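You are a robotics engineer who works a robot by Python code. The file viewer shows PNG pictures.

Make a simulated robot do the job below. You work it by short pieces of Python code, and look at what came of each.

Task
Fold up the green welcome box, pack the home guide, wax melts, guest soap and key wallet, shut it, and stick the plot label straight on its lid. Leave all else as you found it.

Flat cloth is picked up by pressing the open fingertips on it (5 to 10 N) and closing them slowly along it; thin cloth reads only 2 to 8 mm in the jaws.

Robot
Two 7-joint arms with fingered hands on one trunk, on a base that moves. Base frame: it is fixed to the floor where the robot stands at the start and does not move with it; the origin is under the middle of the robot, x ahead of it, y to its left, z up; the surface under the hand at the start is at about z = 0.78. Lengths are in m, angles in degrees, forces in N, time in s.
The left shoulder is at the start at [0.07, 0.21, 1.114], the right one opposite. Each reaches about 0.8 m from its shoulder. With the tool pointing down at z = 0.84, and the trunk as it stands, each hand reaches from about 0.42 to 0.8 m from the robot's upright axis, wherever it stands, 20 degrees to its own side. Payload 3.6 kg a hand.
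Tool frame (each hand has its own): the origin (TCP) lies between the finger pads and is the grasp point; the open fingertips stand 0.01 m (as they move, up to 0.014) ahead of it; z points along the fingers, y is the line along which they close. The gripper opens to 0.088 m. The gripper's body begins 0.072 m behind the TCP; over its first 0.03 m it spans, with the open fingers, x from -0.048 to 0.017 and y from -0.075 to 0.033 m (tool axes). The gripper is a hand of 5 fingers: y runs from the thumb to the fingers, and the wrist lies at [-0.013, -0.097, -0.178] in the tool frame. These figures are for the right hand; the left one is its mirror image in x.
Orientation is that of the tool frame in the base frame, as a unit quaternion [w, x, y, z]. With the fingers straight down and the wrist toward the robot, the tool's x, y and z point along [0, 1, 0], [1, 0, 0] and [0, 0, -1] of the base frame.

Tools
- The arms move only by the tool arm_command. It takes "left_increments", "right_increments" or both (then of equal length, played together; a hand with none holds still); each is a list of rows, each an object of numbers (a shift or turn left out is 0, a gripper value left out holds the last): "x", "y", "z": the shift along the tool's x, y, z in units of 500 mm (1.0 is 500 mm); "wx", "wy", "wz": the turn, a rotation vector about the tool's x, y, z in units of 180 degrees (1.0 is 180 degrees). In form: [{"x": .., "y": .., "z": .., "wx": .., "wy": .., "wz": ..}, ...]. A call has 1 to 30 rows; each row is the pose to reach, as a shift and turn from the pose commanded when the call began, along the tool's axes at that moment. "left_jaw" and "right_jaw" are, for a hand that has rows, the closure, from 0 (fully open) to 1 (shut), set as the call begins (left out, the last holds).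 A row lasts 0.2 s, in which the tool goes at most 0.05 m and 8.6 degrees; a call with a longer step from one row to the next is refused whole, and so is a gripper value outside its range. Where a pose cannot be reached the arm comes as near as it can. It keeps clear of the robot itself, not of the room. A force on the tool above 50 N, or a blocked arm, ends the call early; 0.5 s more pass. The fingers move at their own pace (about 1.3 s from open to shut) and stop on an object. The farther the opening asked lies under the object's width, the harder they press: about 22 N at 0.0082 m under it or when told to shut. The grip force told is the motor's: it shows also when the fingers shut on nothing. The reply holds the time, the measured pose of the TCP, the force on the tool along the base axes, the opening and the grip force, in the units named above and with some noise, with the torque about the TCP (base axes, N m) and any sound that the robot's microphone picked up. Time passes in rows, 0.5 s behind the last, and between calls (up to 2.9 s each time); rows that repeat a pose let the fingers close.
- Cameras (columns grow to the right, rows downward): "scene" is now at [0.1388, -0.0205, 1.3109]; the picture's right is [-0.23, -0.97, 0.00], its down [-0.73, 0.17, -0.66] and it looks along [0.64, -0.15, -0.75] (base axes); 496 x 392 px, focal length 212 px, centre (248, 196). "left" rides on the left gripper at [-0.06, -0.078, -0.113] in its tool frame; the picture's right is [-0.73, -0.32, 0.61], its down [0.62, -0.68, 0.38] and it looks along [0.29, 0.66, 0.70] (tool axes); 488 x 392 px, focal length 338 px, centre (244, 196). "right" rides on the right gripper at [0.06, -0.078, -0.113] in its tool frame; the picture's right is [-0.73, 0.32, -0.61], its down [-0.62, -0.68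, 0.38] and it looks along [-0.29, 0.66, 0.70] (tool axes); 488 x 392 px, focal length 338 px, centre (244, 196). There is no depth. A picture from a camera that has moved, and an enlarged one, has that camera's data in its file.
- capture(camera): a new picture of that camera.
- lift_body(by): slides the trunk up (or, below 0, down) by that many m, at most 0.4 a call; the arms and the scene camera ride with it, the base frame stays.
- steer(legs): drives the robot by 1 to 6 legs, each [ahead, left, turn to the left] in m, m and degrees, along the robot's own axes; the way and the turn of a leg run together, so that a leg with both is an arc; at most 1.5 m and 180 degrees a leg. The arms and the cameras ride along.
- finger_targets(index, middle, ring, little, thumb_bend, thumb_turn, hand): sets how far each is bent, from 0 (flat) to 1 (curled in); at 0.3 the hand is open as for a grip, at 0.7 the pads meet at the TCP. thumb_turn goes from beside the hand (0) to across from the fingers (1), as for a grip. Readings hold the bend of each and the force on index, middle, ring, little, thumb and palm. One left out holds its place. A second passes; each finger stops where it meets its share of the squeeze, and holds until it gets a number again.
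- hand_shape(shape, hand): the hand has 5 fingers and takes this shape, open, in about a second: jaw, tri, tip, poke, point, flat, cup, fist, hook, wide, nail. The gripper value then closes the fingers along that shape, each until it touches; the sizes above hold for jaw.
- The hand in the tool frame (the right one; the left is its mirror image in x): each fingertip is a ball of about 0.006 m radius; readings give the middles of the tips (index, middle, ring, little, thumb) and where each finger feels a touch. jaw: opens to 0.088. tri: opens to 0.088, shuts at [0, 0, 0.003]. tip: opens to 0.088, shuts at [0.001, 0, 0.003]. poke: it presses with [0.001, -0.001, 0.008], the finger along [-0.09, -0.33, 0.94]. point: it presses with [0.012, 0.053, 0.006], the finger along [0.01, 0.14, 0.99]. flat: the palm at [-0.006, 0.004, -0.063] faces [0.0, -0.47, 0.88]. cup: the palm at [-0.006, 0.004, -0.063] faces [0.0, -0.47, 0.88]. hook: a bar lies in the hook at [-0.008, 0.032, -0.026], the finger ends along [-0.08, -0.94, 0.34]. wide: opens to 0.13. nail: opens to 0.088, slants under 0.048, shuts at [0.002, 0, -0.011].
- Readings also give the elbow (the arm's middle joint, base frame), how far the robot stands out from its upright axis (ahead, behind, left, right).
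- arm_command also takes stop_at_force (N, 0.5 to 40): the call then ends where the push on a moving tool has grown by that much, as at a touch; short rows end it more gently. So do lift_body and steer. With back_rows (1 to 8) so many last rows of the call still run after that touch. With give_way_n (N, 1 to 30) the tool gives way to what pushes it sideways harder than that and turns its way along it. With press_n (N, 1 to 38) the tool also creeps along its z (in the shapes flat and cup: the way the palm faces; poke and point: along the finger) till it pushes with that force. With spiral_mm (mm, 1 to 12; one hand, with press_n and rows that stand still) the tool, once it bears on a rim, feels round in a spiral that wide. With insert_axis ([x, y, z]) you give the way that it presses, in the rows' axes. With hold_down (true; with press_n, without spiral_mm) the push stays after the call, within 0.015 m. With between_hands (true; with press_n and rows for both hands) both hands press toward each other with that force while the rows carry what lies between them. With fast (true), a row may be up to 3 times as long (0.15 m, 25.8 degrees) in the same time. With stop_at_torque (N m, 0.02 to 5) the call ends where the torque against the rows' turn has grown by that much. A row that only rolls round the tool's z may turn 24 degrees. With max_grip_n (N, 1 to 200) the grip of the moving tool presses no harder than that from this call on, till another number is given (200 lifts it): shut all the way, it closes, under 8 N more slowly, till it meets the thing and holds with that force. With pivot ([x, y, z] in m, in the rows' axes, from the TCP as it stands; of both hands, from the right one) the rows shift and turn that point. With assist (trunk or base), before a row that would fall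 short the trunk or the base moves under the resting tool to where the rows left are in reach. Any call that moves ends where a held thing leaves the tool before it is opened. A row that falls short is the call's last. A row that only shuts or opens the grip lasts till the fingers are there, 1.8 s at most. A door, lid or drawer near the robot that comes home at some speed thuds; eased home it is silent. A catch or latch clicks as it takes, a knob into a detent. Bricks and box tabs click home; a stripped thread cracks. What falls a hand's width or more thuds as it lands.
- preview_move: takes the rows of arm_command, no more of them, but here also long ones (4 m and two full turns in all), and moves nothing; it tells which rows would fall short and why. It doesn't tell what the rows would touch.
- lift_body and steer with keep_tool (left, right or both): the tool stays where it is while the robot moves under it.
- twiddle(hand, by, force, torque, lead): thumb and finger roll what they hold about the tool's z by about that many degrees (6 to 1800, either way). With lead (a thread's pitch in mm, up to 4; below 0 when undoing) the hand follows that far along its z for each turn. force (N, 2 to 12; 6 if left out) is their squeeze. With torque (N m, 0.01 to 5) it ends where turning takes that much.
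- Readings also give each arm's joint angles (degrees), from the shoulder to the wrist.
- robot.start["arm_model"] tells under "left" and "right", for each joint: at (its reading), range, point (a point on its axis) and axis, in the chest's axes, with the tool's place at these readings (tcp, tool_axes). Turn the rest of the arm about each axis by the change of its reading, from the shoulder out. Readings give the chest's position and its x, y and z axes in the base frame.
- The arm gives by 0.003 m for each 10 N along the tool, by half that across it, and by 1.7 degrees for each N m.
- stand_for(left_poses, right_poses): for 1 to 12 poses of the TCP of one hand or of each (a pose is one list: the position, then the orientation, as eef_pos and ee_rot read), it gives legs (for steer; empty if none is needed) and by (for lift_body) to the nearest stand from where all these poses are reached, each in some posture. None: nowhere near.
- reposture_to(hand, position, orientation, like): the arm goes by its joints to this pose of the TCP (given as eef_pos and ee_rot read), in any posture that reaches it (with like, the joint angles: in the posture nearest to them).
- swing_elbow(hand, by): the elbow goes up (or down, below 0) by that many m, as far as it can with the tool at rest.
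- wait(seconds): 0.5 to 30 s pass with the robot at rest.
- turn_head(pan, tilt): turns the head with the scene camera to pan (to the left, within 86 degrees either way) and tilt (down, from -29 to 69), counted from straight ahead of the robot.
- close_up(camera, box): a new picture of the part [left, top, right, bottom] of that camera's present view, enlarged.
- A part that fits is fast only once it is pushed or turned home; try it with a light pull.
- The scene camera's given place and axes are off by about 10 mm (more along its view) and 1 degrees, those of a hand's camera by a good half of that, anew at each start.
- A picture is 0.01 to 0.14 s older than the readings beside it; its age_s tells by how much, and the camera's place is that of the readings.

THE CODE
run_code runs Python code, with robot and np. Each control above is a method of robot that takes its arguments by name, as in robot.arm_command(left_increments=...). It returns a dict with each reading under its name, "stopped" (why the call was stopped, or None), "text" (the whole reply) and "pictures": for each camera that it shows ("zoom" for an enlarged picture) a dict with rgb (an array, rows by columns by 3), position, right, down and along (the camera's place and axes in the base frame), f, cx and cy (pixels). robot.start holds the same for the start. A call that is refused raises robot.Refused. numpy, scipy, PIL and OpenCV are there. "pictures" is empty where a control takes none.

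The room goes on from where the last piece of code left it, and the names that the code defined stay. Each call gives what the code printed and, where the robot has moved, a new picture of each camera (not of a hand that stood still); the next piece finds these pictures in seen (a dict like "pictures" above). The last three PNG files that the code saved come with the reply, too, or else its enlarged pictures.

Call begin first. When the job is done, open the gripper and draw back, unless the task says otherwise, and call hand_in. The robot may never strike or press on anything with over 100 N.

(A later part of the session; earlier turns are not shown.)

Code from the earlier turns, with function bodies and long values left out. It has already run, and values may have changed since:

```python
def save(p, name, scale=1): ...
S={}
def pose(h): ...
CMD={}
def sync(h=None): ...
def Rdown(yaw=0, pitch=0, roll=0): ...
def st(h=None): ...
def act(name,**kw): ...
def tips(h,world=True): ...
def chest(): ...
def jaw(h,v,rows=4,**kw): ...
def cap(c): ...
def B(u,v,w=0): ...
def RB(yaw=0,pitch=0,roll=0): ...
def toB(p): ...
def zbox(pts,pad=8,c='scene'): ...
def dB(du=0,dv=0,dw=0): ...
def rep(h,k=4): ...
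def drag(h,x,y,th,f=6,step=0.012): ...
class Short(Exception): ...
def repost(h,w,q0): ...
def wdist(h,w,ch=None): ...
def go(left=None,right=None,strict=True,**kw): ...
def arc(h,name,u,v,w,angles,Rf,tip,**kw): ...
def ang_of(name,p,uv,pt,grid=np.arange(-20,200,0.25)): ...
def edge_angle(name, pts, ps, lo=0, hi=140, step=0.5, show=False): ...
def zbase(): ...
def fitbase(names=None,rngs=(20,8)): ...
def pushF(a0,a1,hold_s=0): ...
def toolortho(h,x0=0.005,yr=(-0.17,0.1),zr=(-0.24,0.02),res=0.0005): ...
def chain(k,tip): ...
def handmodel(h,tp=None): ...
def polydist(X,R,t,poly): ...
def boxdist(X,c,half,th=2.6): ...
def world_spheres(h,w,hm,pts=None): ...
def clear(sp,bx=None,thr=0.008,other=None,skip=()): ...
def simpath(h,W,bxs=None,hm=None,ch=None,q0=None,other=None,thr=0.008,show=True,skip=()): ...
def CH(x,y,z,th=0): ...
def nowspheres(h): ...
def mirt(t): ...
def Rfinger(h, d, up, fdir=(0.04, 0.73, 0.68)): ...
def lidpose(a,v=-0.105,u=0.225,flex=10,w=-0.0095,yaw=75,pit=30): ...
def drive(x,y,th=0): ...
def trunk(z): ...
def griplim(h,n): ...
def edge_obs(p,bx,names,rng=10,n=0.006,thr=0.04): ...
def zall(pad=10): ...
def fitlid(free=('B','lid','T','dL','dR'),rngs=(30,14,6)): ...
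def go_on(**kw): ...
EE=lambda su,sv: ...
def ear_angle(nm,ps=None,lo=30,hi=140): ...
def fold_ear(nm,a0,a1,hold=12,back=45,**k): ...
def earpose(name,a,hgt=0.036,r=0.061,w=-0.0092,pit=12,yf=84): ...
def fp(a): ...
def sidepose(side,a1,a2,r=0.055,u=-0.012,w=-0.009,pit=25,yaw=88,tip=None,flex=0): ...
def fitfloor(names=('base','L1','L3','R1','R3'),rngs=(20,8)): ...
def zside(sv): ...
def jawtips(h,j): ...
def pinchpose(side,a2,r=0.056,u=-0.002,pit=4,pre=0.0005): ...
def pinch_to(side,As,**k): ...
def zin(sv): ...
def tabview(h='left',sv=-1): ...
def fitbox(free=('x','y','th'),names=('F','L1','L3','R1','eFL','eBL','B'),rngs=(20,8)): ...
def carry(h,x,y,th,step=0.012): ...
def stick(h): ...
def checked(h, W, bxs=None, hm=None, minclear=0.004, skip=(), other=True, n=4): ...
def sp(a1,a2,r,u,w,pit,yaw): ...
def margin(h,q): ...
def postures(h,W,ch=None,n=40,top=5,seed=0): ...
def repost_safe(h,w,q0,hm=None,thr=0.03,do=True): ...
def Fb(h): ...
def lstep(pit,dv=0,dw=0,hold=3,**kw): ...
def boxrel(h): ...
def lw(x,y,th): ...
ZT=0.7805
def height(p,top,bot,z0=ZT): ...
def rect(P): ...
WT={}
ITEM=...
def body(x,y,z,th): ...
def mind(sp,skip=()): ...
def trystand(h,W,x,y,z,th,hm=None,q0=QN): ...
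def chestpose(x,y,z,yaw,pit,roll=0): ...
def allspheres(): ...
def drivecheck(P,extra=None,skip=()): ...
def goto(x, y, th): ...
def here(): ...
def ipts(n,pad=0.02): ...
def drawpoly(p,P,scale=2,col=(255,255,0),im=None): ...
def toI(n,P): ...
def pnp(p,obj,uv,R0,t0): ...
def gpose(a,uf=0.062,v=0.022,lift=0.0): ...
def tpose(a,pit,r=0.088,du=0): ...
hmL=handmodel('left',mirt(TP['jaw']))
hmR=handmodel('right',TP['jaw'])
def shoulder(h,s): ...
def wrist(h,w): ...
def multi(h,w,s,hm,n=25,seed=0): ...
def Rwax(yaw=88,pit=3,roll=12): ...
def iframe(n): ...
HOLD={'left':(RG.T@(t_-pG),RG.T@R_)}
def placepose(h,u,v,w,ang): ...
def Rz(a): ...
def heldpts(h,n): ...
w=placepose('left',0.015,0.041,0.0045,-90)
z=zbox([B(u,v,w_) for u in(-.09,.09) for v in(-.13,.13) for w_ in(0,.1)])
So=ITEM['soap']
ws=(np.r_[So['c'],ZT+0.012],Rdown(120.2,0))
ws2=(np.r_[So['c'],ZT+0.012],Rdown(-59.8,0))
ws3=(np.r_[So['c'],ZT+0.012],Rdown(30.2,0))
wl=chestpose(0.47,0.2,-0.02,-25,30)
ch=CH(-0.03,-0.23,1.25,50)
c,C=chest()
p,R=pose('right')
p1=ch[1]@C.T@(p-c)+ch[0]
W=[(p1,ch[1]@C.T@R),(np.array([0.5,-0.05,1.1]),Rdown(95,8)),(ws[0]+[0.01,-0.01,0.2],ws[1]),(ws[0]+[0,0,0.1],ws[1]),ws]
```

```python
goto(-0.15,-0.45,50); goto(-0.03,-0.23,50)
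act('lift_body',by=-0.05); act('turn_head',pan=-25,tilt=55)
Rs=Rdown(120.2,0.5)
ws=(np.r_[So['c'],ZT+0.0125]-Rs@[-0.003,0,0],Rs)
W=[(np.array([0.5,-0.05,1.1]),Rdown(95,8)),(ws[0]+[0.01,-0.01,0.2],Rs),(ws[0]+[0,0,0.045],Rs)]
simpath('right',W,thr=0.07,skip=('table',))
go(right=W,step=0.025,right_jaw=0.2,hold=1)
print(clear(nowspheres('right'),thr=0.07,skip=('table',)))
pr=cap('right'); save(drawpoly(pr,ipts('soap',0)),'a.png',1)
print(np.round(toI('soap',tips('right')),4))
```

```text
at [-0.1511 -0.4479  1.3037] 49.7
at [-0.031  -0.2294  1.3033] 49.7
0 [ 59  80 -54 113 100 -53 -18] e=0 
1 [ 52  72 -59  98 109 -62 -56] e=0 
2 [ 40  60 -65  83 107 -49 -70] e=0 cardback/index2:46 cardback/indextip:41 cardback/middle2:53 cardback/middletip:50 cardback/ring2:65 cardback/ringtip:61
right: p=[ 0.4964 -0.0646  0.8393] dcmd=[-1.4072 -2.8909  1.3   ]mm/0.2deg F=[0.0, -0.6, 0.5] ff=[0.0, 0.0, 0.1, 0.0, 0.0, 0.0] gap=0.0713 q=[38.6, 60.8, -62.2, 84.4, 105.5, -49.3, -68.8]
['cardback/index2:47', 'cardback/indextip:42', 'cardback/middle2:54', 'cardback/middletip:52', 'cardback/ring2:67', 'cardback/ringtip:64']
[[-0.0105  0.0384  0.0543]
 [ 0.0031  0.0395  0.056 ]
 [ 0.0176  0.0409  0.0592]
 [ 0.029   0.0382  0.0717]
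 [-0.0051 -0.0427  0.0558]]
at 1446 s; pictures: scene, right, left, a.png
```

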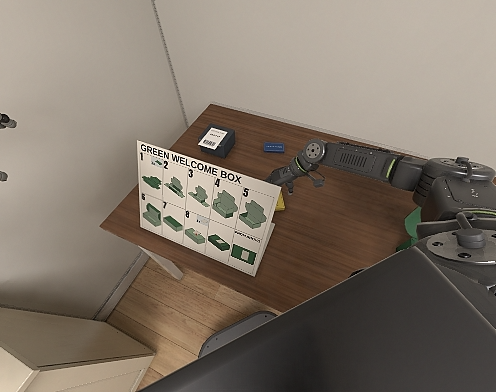

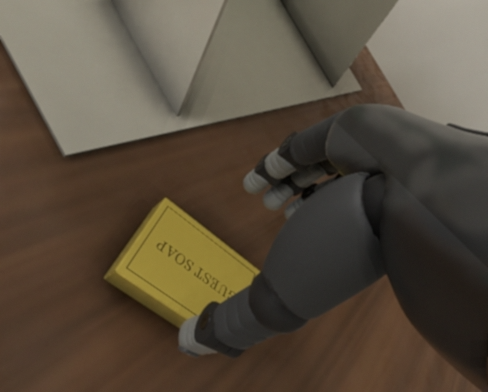

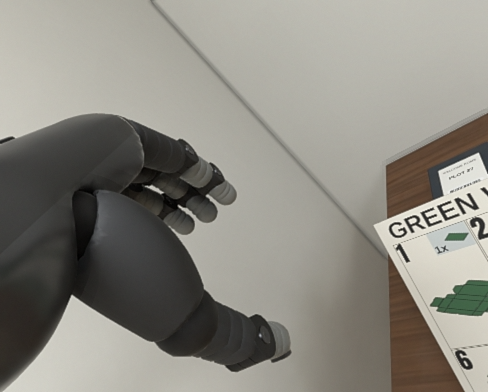

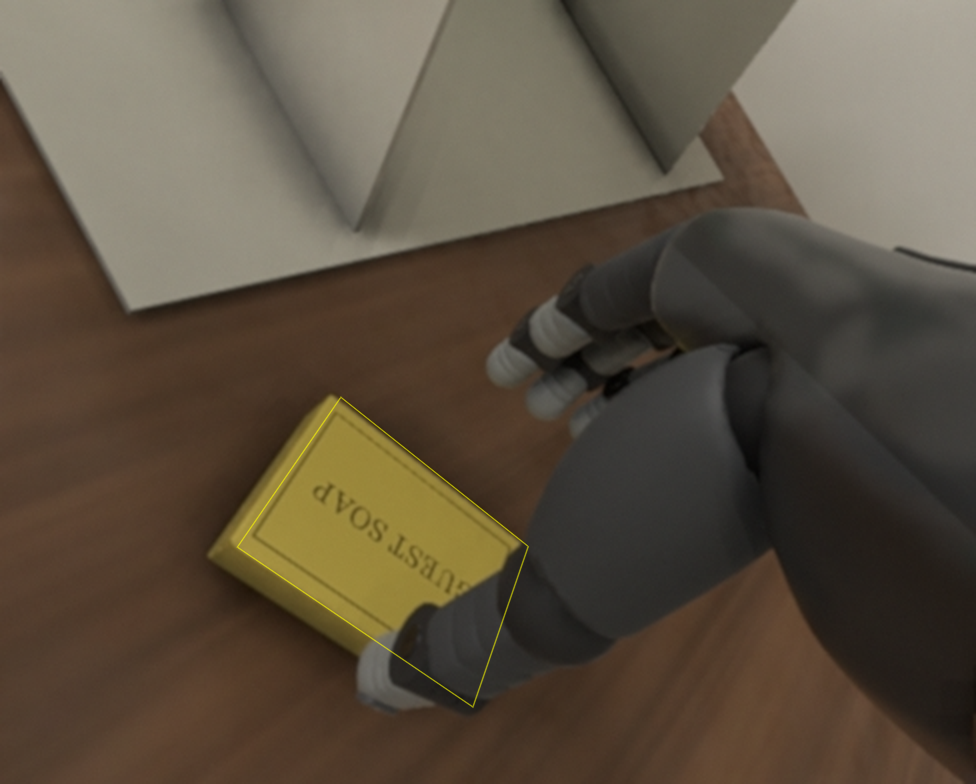

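```python
So['c']=So['c']+(Rs[:,0]*0.002)[:2]
r=go(right=(ws[0]+Rs[:,1]*0.001+[0,0,-0.001],Rs),step=0.005,hold=1,stop_at_force=3)
print(np.round(toI('soap',tips('right')),4))
jaw('right',0.35,rows=3,max_grip_n=14); jaw('right',0.62,rows=6); st('right'); print(S['right_grip_force'],np.round(toI('soap',tips('right')),4))
sync('right'); pG,RG=pose('right')
t_,R_=iframe('soap'); HOLD['right']=(RG.T@(t_-pG),RG.T@R_)
go_on(right=(pG+[0,0,0.02],RG),step=0.004,hold=3)
a0=cap('right'); act('wait',seconds=4); a1=cap('right')
save(np.hstack([a0['rgb'],a1['rgb']]),'a.png',1); st('right')
save(drawpoly(a1,heldpts('right','soap')),'b.png',1)
```

```text
right: p=[ 0.4983 -0.0627  0.7941] dcmd=[ 0.9958 -1.8552  2.0913]mm/0.2deg F=[-0.3, -0.7, 0.5] ff=[0.0, 0.0, 0.0, 0.0, 0.0, 0.0] gap=0.0713 q=[36.8, 55.9, -64.0, 76.3, 107.5, -46.8, -75.5]
[[-0.0059  0.0391  0.0091]
 [ 0.0077  0.0401  0.0108]
 [ 0.0222  0.0416  0.014 ]
 [ 0.0336  0.0389  0.0265]
 [-0.0005 -0.042   0.0106]]
right: p=[ 0.4969 -0.0622  0.7916] dcmd=[-0.4042 -1.3552 -0.4087]mm/0.2deg F=[0.3, 0.0, -0.1] ff=[7.5, 4.6, 1.6, 0.0, 13.9, 0.0] gap=0.0426 q=[36.7, 55.8, -63.9, 76.2, 107.4, -46.7, -75.6]
14.1 [[-0.0063  0.0271  0.0067]
 [ 0.0067  0.0276  0.0076]
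 [ 0.0211  0.0272  0.0112]
 [ 0.0327  0.0222  0.0213]
 [-0.0022 -0.03    0.0072]]
right: p=[ 0.4959 -0.0605  0.8136] dcmd=[-1.   1.7  2. ]mm/0.0deg F=[0.3, -0.1, -1.0] ff=[7.0, 5.2, 1.7, 0.0, 13.9, 0.1] gap=0.0429 q=[37.8, 58.1, -63.6, 80.0, 106.4, -47.6, -72.2]
right: p=[ 0.4958 -0.0605  0.8135] dcmd=[-1.1  1.7  1.9]mm/0.0deg F=[1.7, -0.1, -1.9] ff=[7.2, 5.3, 1.5, 0.1, 14.0, 0.0] gap=0.0429 q=[37.8, 58.1, -63.6, 80.0, 106.4, -47.6, -72.2]
at 1458 s; pictures: scene, right, a.png, b.png
```

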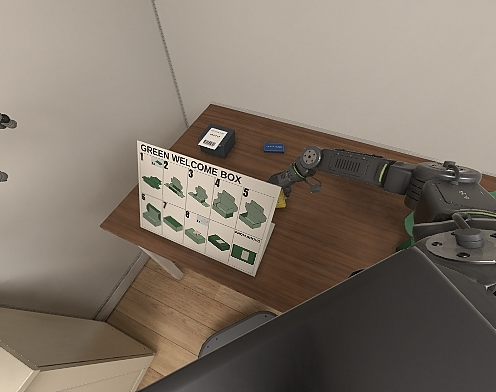

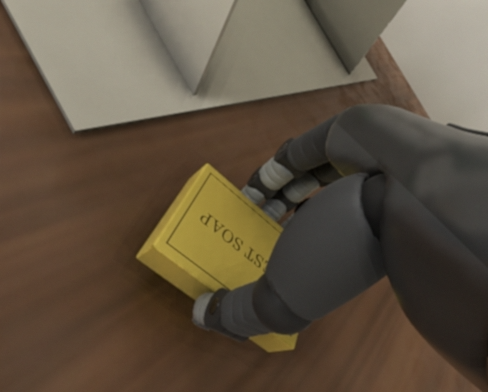

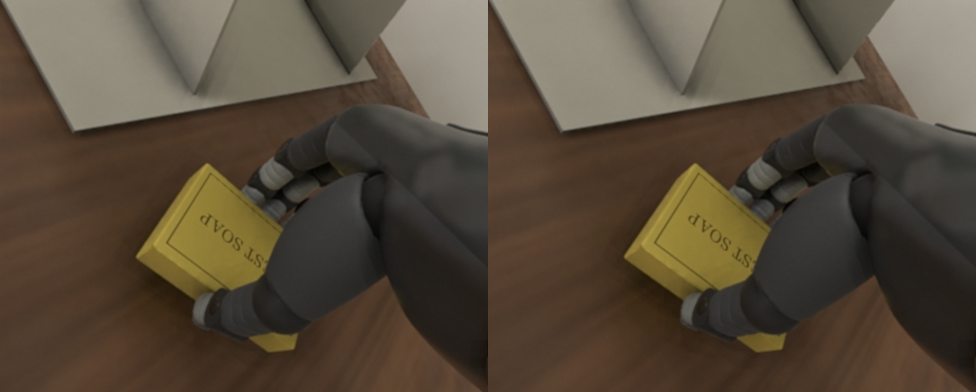

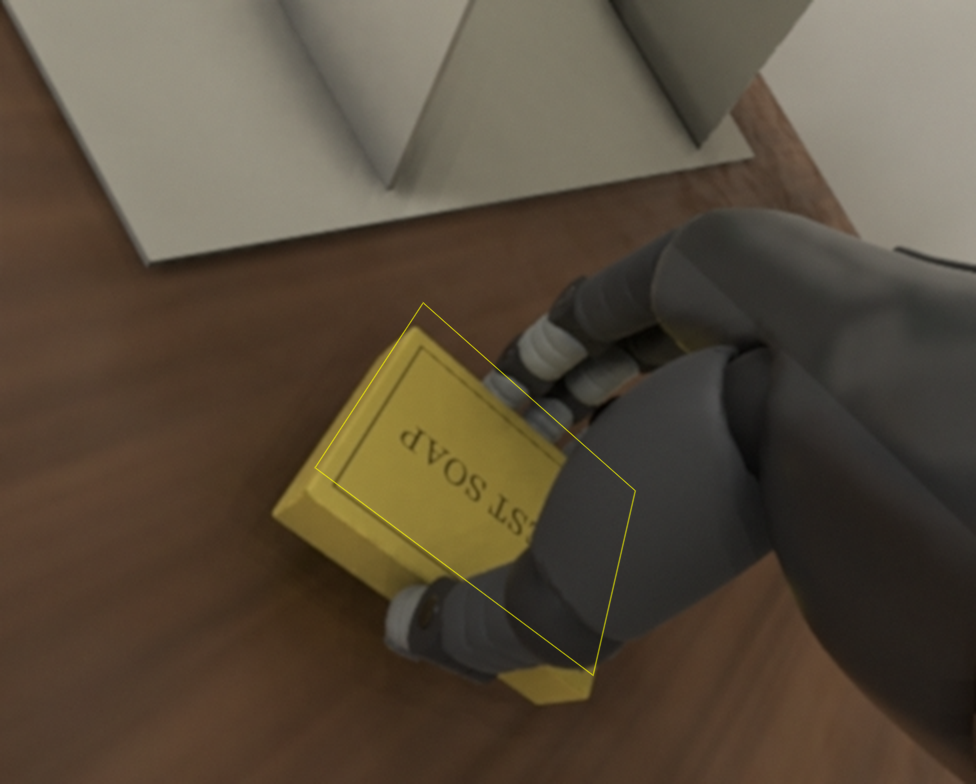

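```python
HOLD['right']=(HOLD['right'][0]+[0,-0.002,0.001],HOLD['right'][1])
W=[(pG+[0.015,-0.015,0.15],RG),(np.array([0.53,-0.08,1.08]),Rz(-30)@RG),(np.array([0.52,-0.04,1.12]),Rz(-60)@RG)]
simpath('right',W,thr=0.07,skip=('table',))
go_on(right=W,step=0.025,quiet=True)
act('lift_body',by=0.05)
ok=drivecheck([(-0.17,-0.4,1.3,50),(-0.17,-0.4,1.3,0)])
w=placepose('right',0.014,0.04,0.0185,-90); print(np.round(w[1],2))
print(trystand('right',[(w[0]+[0,0,0.15],w[1]),w],-0.17,-0.4,1.2,0,handmodel('right'),q0=S['right_joint angles']))
```

```text
0 [ 47  70 -60  94 109 -58 -62] e=0 
1 [ 59  81 -55 109  97 -59 -16] e=0 
2 [ 66  73 -55 117  70 -72  32] e=0 
[-0.17 -0.4   1.3  50.  ] (103.0, 'card/Rindextip:103') (150, '')
[-0.17 -0.4   1.3   0.  ] (107.0, 'T/Rringtip:107') (150, '')
[[-0.08  1.    0.01]
 [ 1.    0.08  0.  ]
 [-0.    0.01 -1.  ]]
{'st': (-0.17, -0.4, 1.2, 0), 'wd': np.float64(0.493), 'arm': (84.0, 'F/wrist:84'), 'body': (150, ''), 'mg': 8, 'q': array([ 52,  35, -70,  81,  33, -55,  49])}
at 1463 s; pictures: scene, right, left
```

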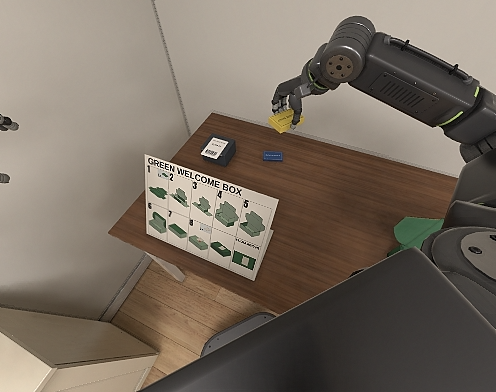

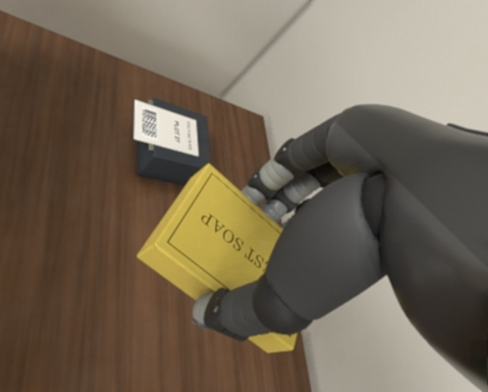

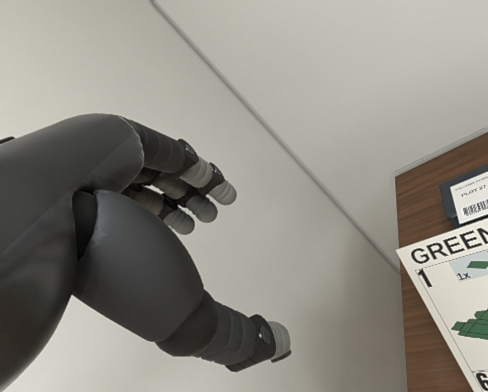

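```python
goto(-0.19,-0.4,0)
act('turn_head',pan=-12,tilt=50)
act('swing_elbow',hand='right',by=0.08)
print(drivecheck([(-0.19,-0.4,1.2,0)]))
act('lift_body',by=-0.1)
fitbox(names=('F','L1','L3','B','lid','dL','T'))
w=placepose('right',0.014,0.04,0.0185,-90)
W=[(w[0]+dB(-0.02,0,0.17),w[1]),(w[0]+dB(0,0,0.09),w[1]),(w[0]+dB(0,0,0.02),w[1]),w]
simpath('right',W,thr=0.02,skip=('table',),other=nowspheres('left'))
go_on(right=W[:3],step=0.015,hold=1)
z=zbox([B(u,v,w_) for u in(-.09,.09) for v in(-.13,.13) for w_ in(0,.1)]); save(z,'b.png',2)
```

```text
at [-0.1903 -0.4017  1.3066] -1.5
[-0.19 -0.4   1.2   0.  ] (150, '') (150, '')
150
fit 382 pts, med 0.6 {'x': 0.4269, 'y': -0.6081, 'th': 4.0}
0 [ 104   36 -119   93   65  -48   66] e=0 
1 [  94   31 -120   82   58  -40   69] e=0 
2 [  85   27 -122   74   51  -35   73] e=0 B/middle1:18 lid/middle1:18
3 [  83   26 -122   71   50  -33   74] e=0 B/middle1:17
right: p=[ 0.4396 -0.5671  0.8331] dcmd=[-0.3264 -2.0054 -1.0165]mm/0.2deg F=[0.3, -1.0, 0.0] ff=[7.8, 4.8, 1.2, 0.0, 13.8, 0.0] gap=0.0426 q=[85.2, 28.1, -120.6, 75.4, 50.6, -35.6, 73.0]
at 1478 s; pictures: scene, right, left, b.png
```

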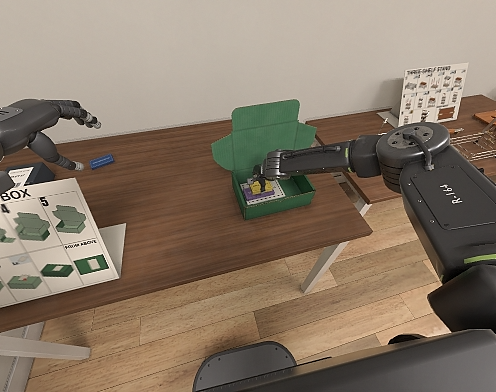

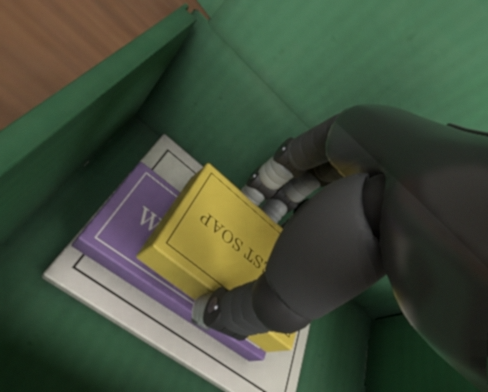

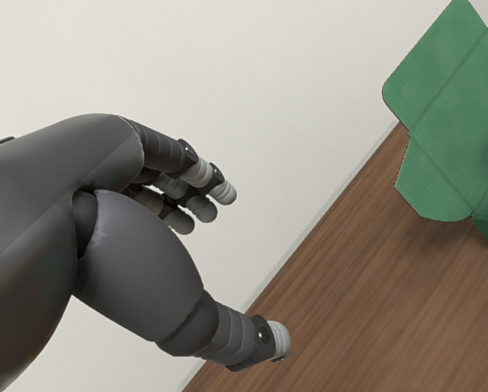

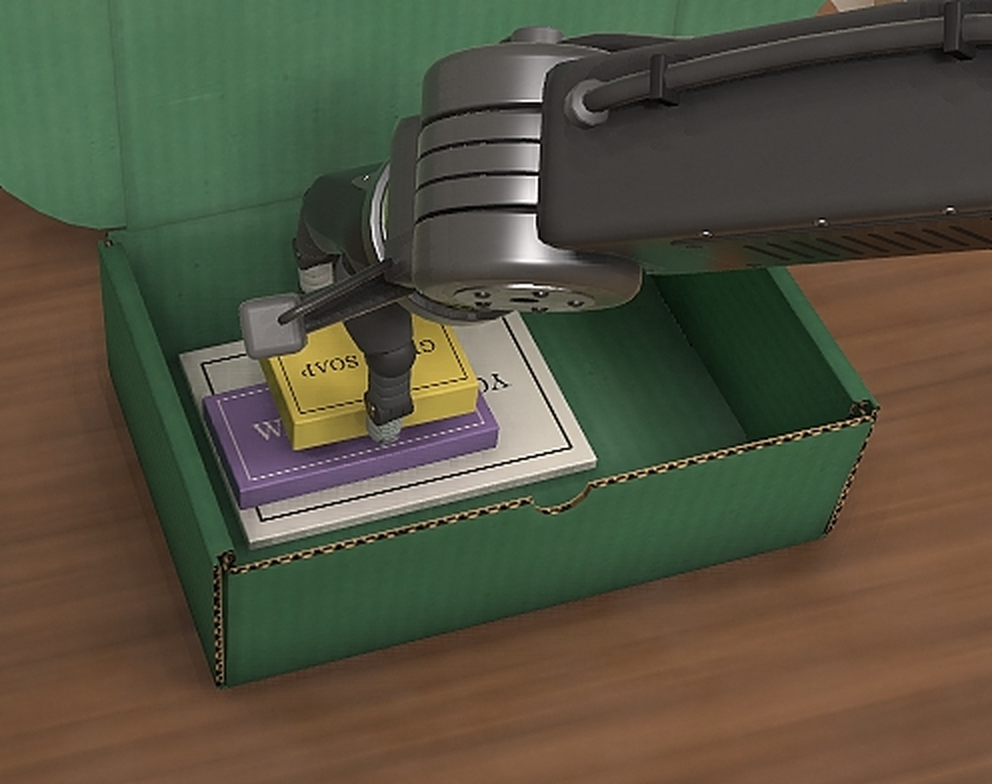

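```python
go_on(right=(w[0]+dB(0.001,0.003,0.006),w[1]),step=0.005,hold=1,quiet=True)
r=go(right=(w[0]+dB(0.001,0.003,-0.004),w[1]),step=0.001,stop_at_force=2.5)
print(toB(pose('right')[0])-toB(w[0]))
jaw('right',0.3,rows=5,max_grip_n=200); sync('right'); p,R=CMD['right']
go_on(right=[(p+dB(0,0,0.03),R),(p+dB(-0.005,0,0.09),R),(p+dB(-0.09,-0.04,0.2),RB(10,12))],step=0.012,quiet=True)
z=zbox([B(u,v,w_) for u in(-.09,.09) for v in(-.13,.13) for w_ in(0,.1)]); save(z,'b.png',2)
Wa=ITEM['wallet']; hmWL=handmodel('left',mirt(WT[0.2]))
wa=(np.r_[Wa['c'],ZT+0.009],Rdown(-67,0))
for s in[(0.068,0.0,1.22,-45),(0.068,-0.1,1.22,-45),(0.08,-0.05,1.22,-30),(0.068,-0.05,1.2,-45)]:
    print(trystand('left',[(wa[0]+[0,0,0.15],wa[1]),wa],*s,hmWL,q0=S['left_joint angles']))
print(clear(world_spheres('left',wa,hmWL),thr=0.1,skip=('table',)))
wb=(B(0.0,-0.076,0.009),RB(0,0))
print(clear(world_spheres('left',wb,hmWL),thr=0.03,skip=('table',)))
```

```text
> stopped in row 7 (right hand): the force on the tool changed by as much as was asked; the commanded pose now lies on the row's line, as far along as the tool got
right: p=[ 0.4406 -0.5634  0.8146] dcmd=[0. 0. 0.]mm/0.0deg F=[-1.1, -0.6, -0.2] ff=[7.9, 4.3, 1.7, 0.0, 13.8, 0.0] gap=0.0425 q=[82.5, 26.6, -120.0, 72.5, 49.0, -34.6, 73.6]
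[0.0008 0.0016 0.0005]
{'st': (0.068, 0.0, 1.22, -45), 'wd': np.float64(0.538), 'arm': (57.0, 'card/upper:57'), 'body': (52.0, 'table/col:52'), 'mg': 16, 'q': array([ 52,  74, -93,  64, 148, -27, -75])}
{'st': (0.068, -0.1, 1.22, -45), 'wd': np.float64(0.556), 'arm': (55.0, 'card/upper:55'), 'body': (56.0, 'table/col:56'), 'mg': 3, 'q': array([ 31,  79, -75,  56, 161, -37, -93])}
{'st': (0.08, -0.05, 1.22, -30), 'wd': np.float64(0.557), 'arm': (27.0, 'card/upper:27'), 'body': (57.0, 'card/chest:57'), 'mg': 33, 'q': array([ 52,  58, -80,  56, 125, -38, -67])}
{'st': (0.068, -0.05, 1.2, -45), 'wd': np.float64(0.536), 'arm': (48.0, 'card/upper:48'), 'body': (50.0, 'card/chest:50'), 'mg': 5, 'q': array([  60,   80, -104,   65,  159,  -30,  -85])}
['disp/ring_:99', 'disp/wrist:95']
['base/index2:11', 'base/indextip:5', 'base/littletip:25', 'base/middle2:11', 'base/middletip:4', 'base/ring2:13', 'base/ringtip:6', 'base/thumb2:13', 'base/thumbtip:5', 'F/ring_:27', 'F/thumb2:20', 'F/thumbtip:17', 'B/index2:20', 'B/indextip:19', 'B/little2:26', 'B/littletip:22', 'B/middle2:14', 'B/middletip:18', 'B/ring2:19', 'B/ringtip:18', 'R2/index0:28', 'R2/palm:26', 'R2/thumb0:27', 'R3/index0:27', 'R3/indextip:29', 'R3/palm:25', 'R3/thumb0:26']
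at 1489 s; pictures: scene, right, b.png
```

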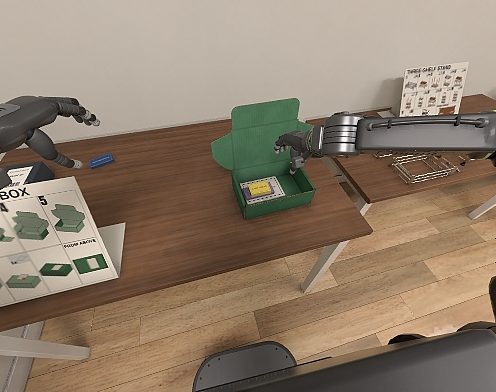

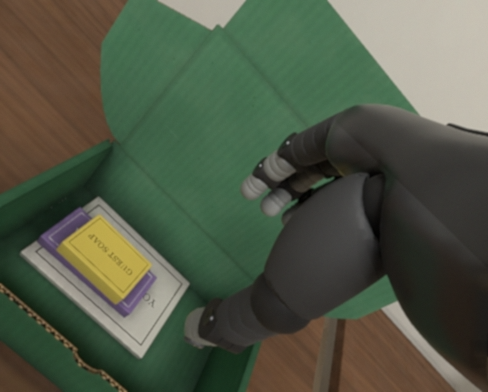

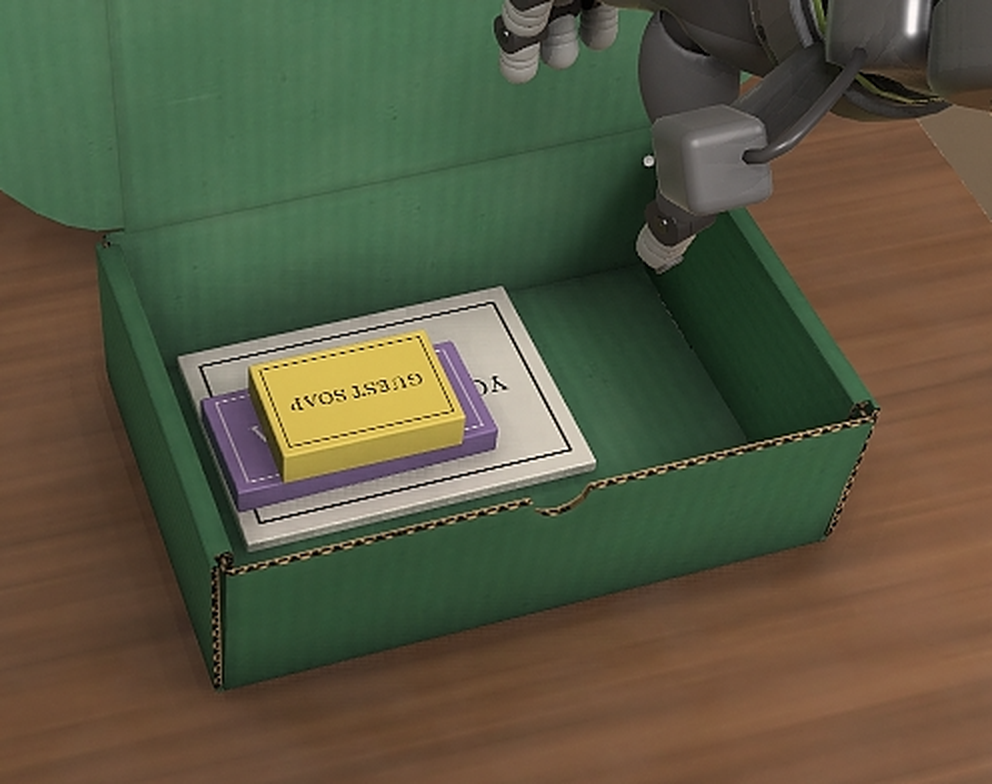

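```python
act('lift_body',by=0.1)
wr=chestpose(0.50,-0.18,-0.08,20,15); go(right=wr,step=0.03,quiet=True)
act('hand_shape',shape='wide',hand='left')
ok=drivecheck([(-0.03,-0.28,1.3,0),(-0.03,-0.28,1.3,-45),(0.065,-0.12,1.3,-45),(0.066,0.01,1.3,-45)])
assert ok>40
goto(-0.03,-0.28,-45); goto(0.065,-0.12,-45); goto(0.066,0.01,-45)
act('turn_head',pan=55,tilt=45)
zw=zbox(ipts('wallet',0.03)); save(drawpoly(zw,ipts('wallet',0)),'a.png',1)
Ra=Rdown(-67,0.5); wa=(np.r_[Wa['c'],ZT+0.009]-Ra@[0.003,0,0],Ra)
W=[(np.array([0.66,-0.08,1.15]),Rdown(-65,15)),(wa[0]+[-0.01,-0.01,0.22],Ra)]
simpath('left',W,thr=0.07,skip=('table',)); print([wdist('left',w) for w in W])
```

```text
[-0.03 -0.28  1.3   0.  ] (140.0, 'T/Rringtip:140') (150, '')
[ -0.03  -0.28   1.3  -45.  ] (136.0, 'T/Rmiddletip:136') (150, '')
[  0.065  -0.12    1.3   -45.   ] (150, '') (60.0, 'table/col:60')
[  0.066   0.01    1.3   -45.   ] (150, '') (53.0, 'table/col:53')
at [-0.0317 -0.2826  1.3011] -45.0
at [ 0.0667 -0.1205  1.3006] -45.0
at [0.0667 0.0146 1.3009] -45.1
0 [ 73  92 -74 119  81 -37  11] e=0 
1 [ 64  88 -84  87 114 -37 -38] e=0 
[np.float64(0.3560733534052081), np.float64(0.47587974751610823)]
at 1502 s; pictures: scene, right, left, a.png
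```

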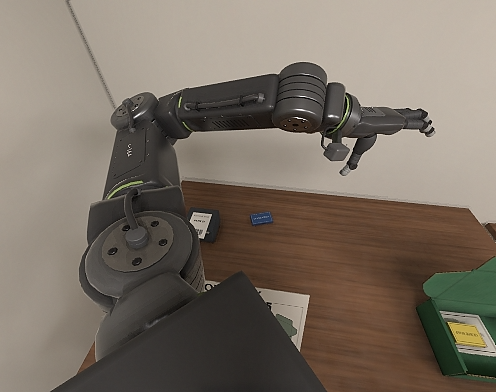

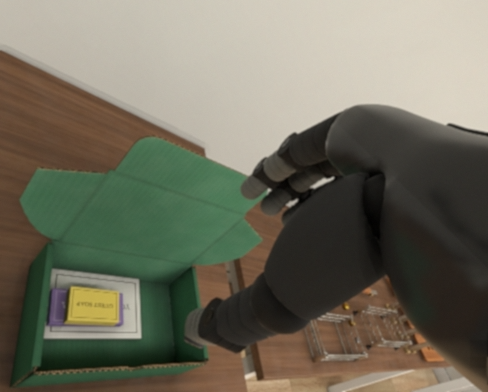

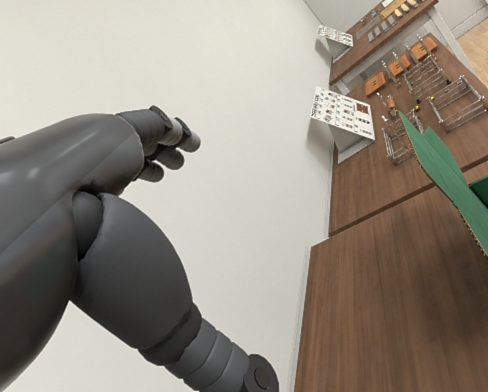

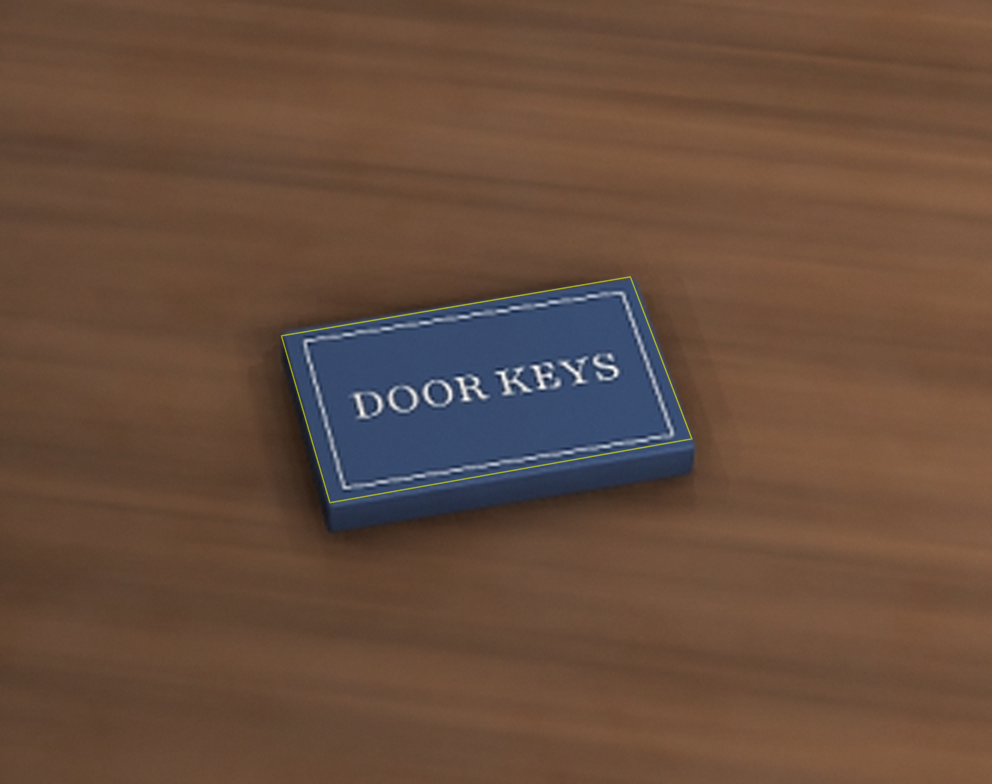

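```python
go(left=W,step=0.025,left_jaw=0.2,max_grip_n=200,quiet=True)
print(drivecheck([(0.0667,0.0146,1.225,-45.1)]))
act('lift_body',by=-0.075)
W=[(wa[0]+[0,0,0.08],Ra),(wa[0]+[0,0,0.03],Ra),wa]
simpath('left',W,thr=0.07,skip=('table',)); print([wdist('left',w) for w in W])
go(left=W[:2],step=0.012,hold=1)
print(clear(nowspheres('left'),thr=0.07,skip=('table',)))
pl=cap('left'); save(drawpoly(pl,ipts('wallet',0)),'a.png',1)
print(np.round(toI('wallet',tips('left')),4))
```

```text
[  0.0667   0.0146   1.225  -45.1   ] (88.0, 'card/Lupper:88') (52.0, 'drawers/base:52')
52.0
0 [ 60  82 -89  77 127 -31 -53] e=0 
1 [ 53  76 -89  70 137 -27 -64] e=0 card/upper:67
2 [ 48  72 -87  64 143 -26 -71] e=0 card/upper:58
[np.float64(0.5048846027202343), np.float64(0.5247351057702931), np.float64(0.5385257772159434)]
left: p=[0.7611 0.0498 0.8177] dcmd=[ 0.6615 -0.7278 -1.8   ]mm/0.2deg F=[0.3, 1.0, 0.4] ff=[0.0, 0.0, 0.0, 0.0, 0.0, 0.1] gap=0.1041 q=[49.8, 76.5, -85.1, 70.0, 135.3, -27.2, -63.1]
['card/upper:66']
[[ 0.0581 -0.008   0.0404]
 [ 0.0576  0.0068  0.0392]
 [ 0.0605  0.0202  0.0426]
 [ 0.0558  0.0333  0.0595]
 [-0.0567 -0.0028  0.0389]]
at 1511 s; pictures: scene, right, left, a.png
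```

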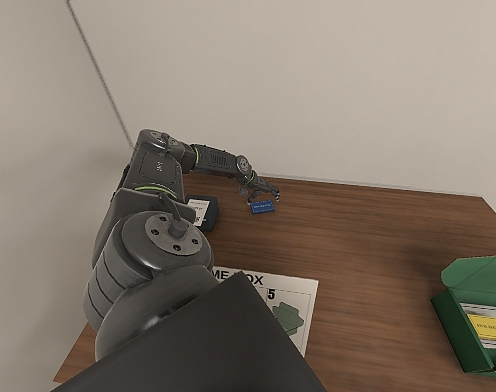

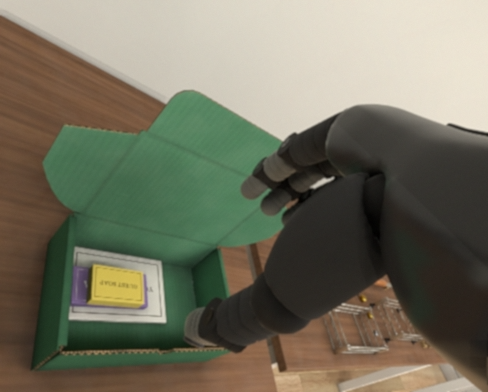

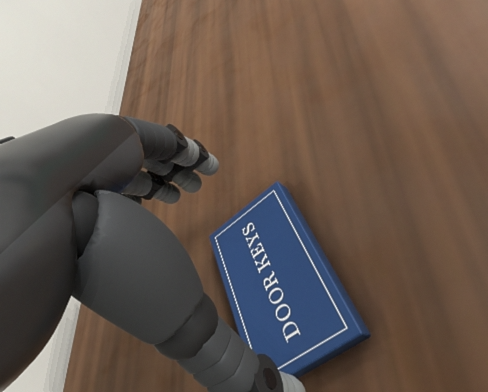

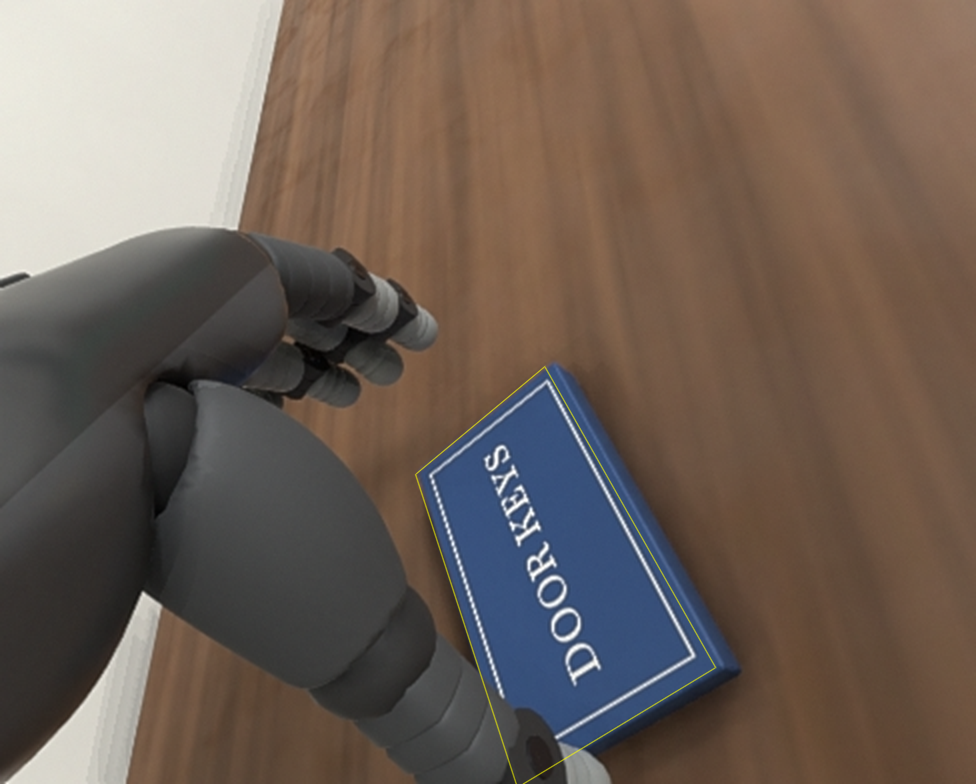

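```python
r=go(left=(wa[0]+[0,0,0.0005],Ra),step=0.004,hold=1,stop_at_force=3)
print(np.round(toI('wallet',tips('left')),4))
jaw('left',0.27,rows=3,max_grip_n=10); print(np.round(toI('wallet',tips('left')),4)); jaw('left',0.45,rows=6); st('left'); print(S['left_grip_force'],np.round(toI('wallet',tips('left')),4),S['left_touch'])
sync('left'); pG,RG=pose('left')
t_,R_=iframe('wallet'); HOLD['left']=(RG.T@(t_-pG),RG.T@R_)
go_on(left=(pG+[0,0,0.012],RG),step=0.003,hold=3)
a0=cap('left'); act('wait',seconds=15); a1=cap('left')
save(np.hstack([a0['rgb'],a1['rgb']]),'a.png',1); st('left'); print(S['left_touch'],S['left_fingertips'])
save(drawpoly(a1,heldpts('left','wallet')),'b.png',1)
```

```text
left: p=[0.7601 0.05   0.7874] dcmd=[-0.3385 -0.5278 -2.6   ]mm/0.2deg F=[-0.6, -0.7, -0.5] ff=[0.0, 0.0, 0.1, 0.1, 0.0, 0.0] gap=0.1041 q=[44.5, 72.3, -82.0, 64.0, 140.4, -26.9, -69.9]
[[ 0.0575 -0.0089  0.0101]
 [ 0.057   0.0059  0.0089]
 [ 0.0599  0.0193  0.0123]
 [ 0.0552  0.0324  0.0292]
 [-0.0573 -0.0037  0.0086]]
[[ 0.0537 -0.0075  0.0084]
 [ 0.0551  0.0068  0.0072]
 [ 0.0551  0.0205  0.0099]
 [ 0.0532  0.0338  0.0269]
 [-0.0526 -0.0022  0.0093]]
left: p=[0.7614 0.0495 0.7892] dcmd=[ 0.9615 -1.0278 -0.8   ]mm/0.2deg F=[-0.5, -0.1, 1.8] ff=[3.8, 3.0, 2.4, 0.0, 8.0, 0.0] gap=0.0942 q=[44.4, 72.3, -81.8, 64.1, 140.5, -26.8, -70.1]
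10.3 [[ 0.051  -0.008   0.0082]
 [ 0.0514  0.0077  0.0074]
 [ 0.0512  0.0202  0.0088]
 [ 0.0469  0.0334  0.0248]
 [-0.0478 -0.0027  0.0076]] [[-0.0045, 0.0454, -0.0012], [0.008, 0.049, 0.0051], [0.0229, 0.0458, 0.0002], None, [-0.0015, -0.0436, -0.0017]]
left: p=[0.7601 0.0498 0.8008] dcmd=[-1.3  0.3 -0.4]mm/0.2deg F=[1.0, -0.3, -0.8] ff=[3.5, 1.8, 2.5, 0.0, 7.9, 0.1] gap=0.0942 q=[46.2, 73.9, -82.7, 66.4, 138.0, -26.9, -67.0]
left: p=[0.76   0.0498 0.8007] dcmd=[-1.4  0.3 -0.5]mm/0.2deg F=[-0.4, 0.0, 0.3] ff=[7.3, 2.9, 1.3, 0.0, 11.0, 0.0] gap=0.0839 q=[46.2, 73.9, -82.7, 66.4, 138.0, -26.9, -67.0]
[[-0.005, 0.0448, 0.0015], [0.0102, 0.0437, 0.0024], [0.0235, 0.0443, 0.0002], None, [0.0, -0.0464, 0.0006]] [[-0.005, 0.0484, 0.0033], [0.0102, 0.0482, 0.0025], [0.0229, 0.0492, 0.0007], [0.036, 0.0414, -0.0126], [-0.0001, -0.0512, 0.001]]
at 1533 s; pictures: scene, left, a.png, b.png
```

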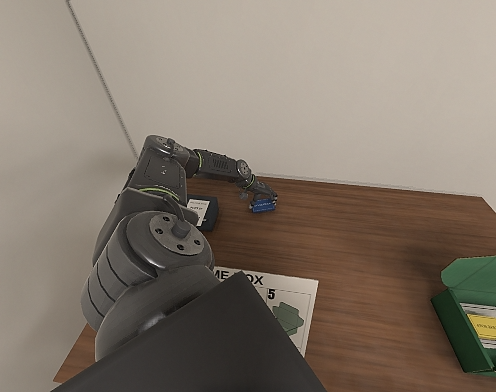

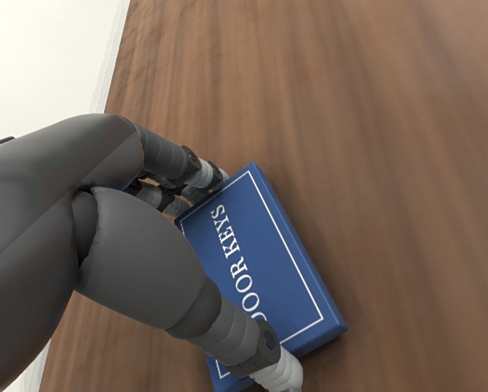

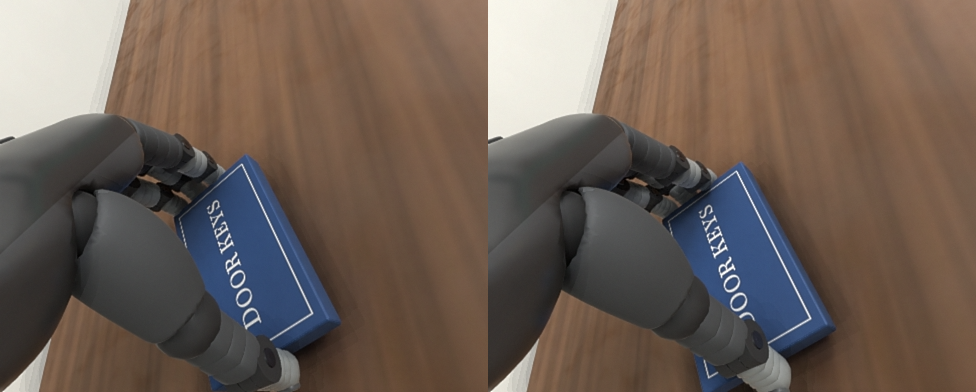

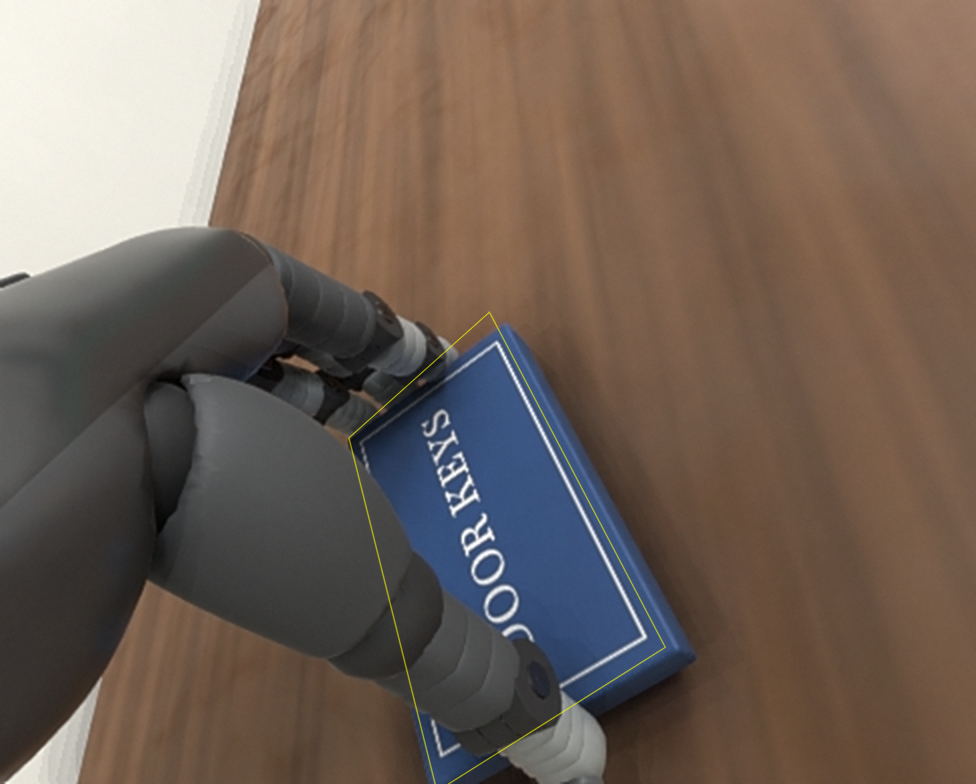

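```python
a0=cap('left'); act('wait',seconds=15); a1=cap('left')
save(np.hstack([a0['rgb'],a1['rgb']]),'a.png',1); st('left'); print(S['left_touch'],S['left_fingertips'],S['left_bend'])
save(drawpoly(a1,heldpts('left','wallet')),'b.png',1)
```

```text
left: p=[0.76   0.0498 0.8007] dcmd=[-1.4  0.3 -0.5]mm/0.2deg F=[-0.4, -0.4, -0.8] ff=[4.7, 3.9, 2.4, 0.0, 10.7, 0.0] gap=0.0825 q=[46.2, 73.9, -82.7, 66.4, 138.0, -26.9, -67.0]
[[-0.0055, 0.0459, 0.0008], [0.0103, 0.045, 0.0027], [0.0226, 0.045, -0.0013], None, [0.0, -0.0449, 0.0]] [[-0.0048, 0.0497, 0.0022], [0.0104, 0.0487, 0.0029], [0.0229, 0.0492, 0.0007], [0.036, 0.0414, -0.0126], [0.0, -0.0495, 0.0021]] [0.3, 0.31, 0.31, 0.38, 0.3, 0.97]
at 1548 s; pictures: scene, a.png, b.png
```

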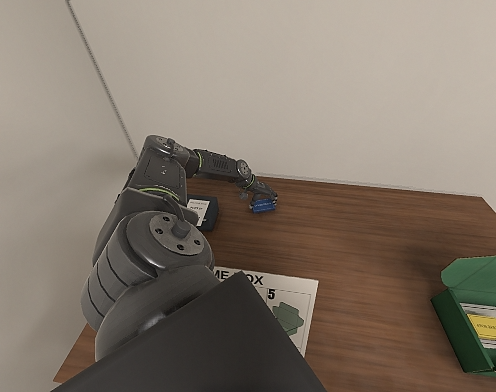

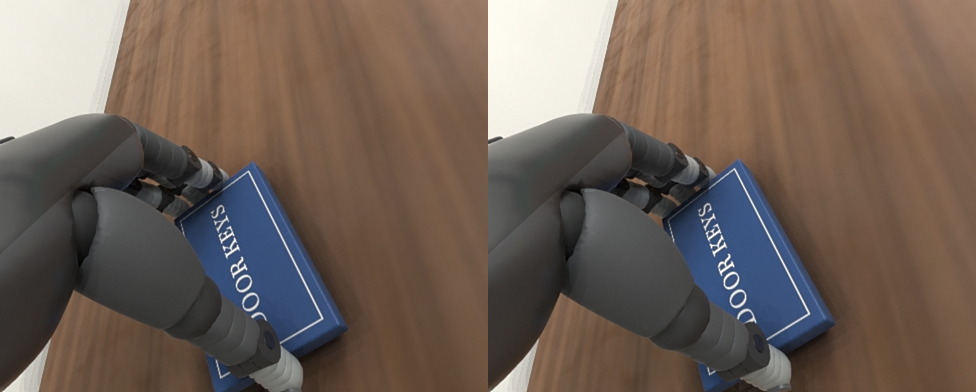

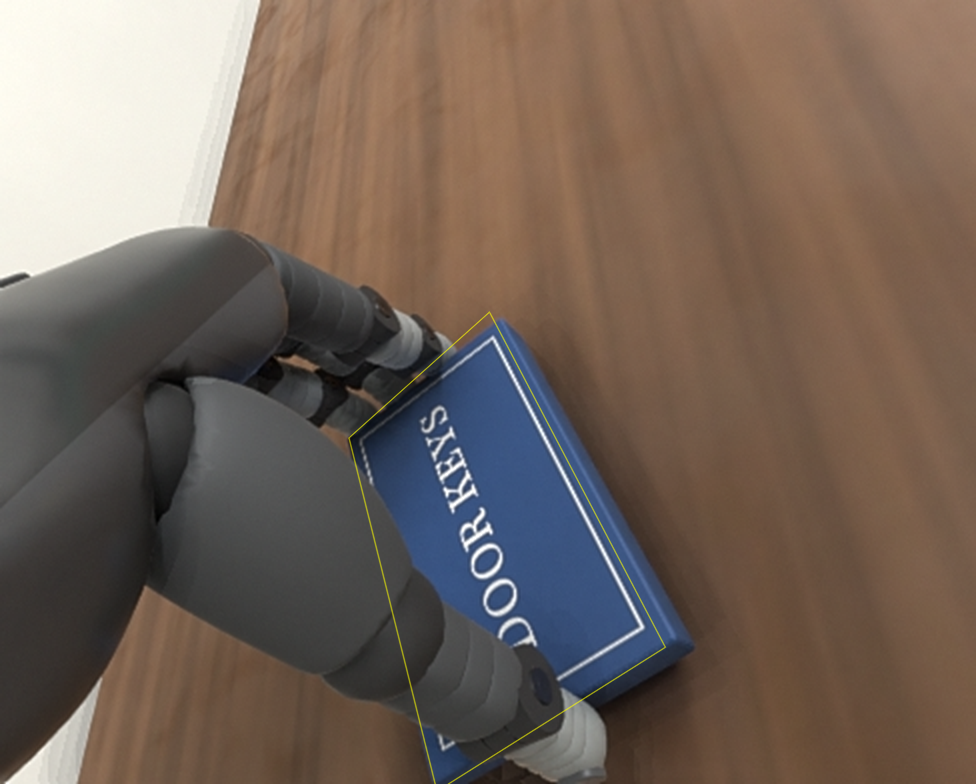

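```python
HOLD['left']=(HOLD['left'][0]+[-0.001,0,0.002],HOLD['left'][1])
W=[(pG+[-0.01,-0.01,0.12],RG),(np.array([0.66,-0.08,1.0]),Rz(15)@RG),(np.array([0.62,-0.12,1.03]),Rz(25)@RG)]
simpath('left',W,thr=0.07,skip=('table',))
go_on(left=W,step=0.025,quiet=True)
act('lift_body',by=0.075)
ok=drivecheck([(0.065,-0.12,1.3,-45),(-0.2,-0.35,1.3,-45),(-0.2,-0.35,1.3,-15),(-0.17,-0.72,1.3,-15)])
w=placepose('left',0.002,-0.077,0.0,0); print(np.round(w[1],2))
print(trystand('left',[(w[0]+[0,0,0.15],w[1]),w],-0.17,-0.72,1.2,-15,handmodel('left'),q0=S['left_joint angles']))
st('left')
```

```text
0 [ 63  86 -87  85 116 -34 -41] e=0 
1 [ 73  83 -81 116  64 -51  34] e=0 
2 [ 77  75 -79 124  55 -68  57] e=0 
[  0.065  -0.12    1.3   -45.   ] (150, '') (53.0, 'table/col:53')
[ -0.2   -0.35   1.3  -45.  ] (65.0, 'T/Lindextip:65') (95.0, 'table/col:95')
[ -0.2   -0.35   1.3  -15.  ] (67.0, 'card/Llittletip:67') (150, '')
[ -0.17  -0.72   1.3  -15.  ] (91.0, 'T/Lmiddle2:91') (150, '')
[[-0.07  1.    0.01]
 [ 1.    0.07  0.  ]
 [ 0.    0.01 -1.  ]]
{'st': (-0.17, -0.72, 1.2, -15), 'wd': np.float64(0.473), 'arm': (64.0, 'F/wrist:64'), 'body': (150, ''), 'mg': 3, 'q': array([ 66,  37, -98,  87,  30, -63,  92])}
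left: p=[ 0.6206 -0.1183  1.1044] dcmd=[0. 0. 0.]mm/0.0deg F=[-0.9, 0.1, -0.9] ff=[3.9, 3.8, 2.7, 0.0, 9.8, 0.1] gap=0.0854 q=[73.4, 76.1, -75.9, 123.7, 55.3, -67.2, 56.0]
at 1554 s; pictures: scene, right, left
```

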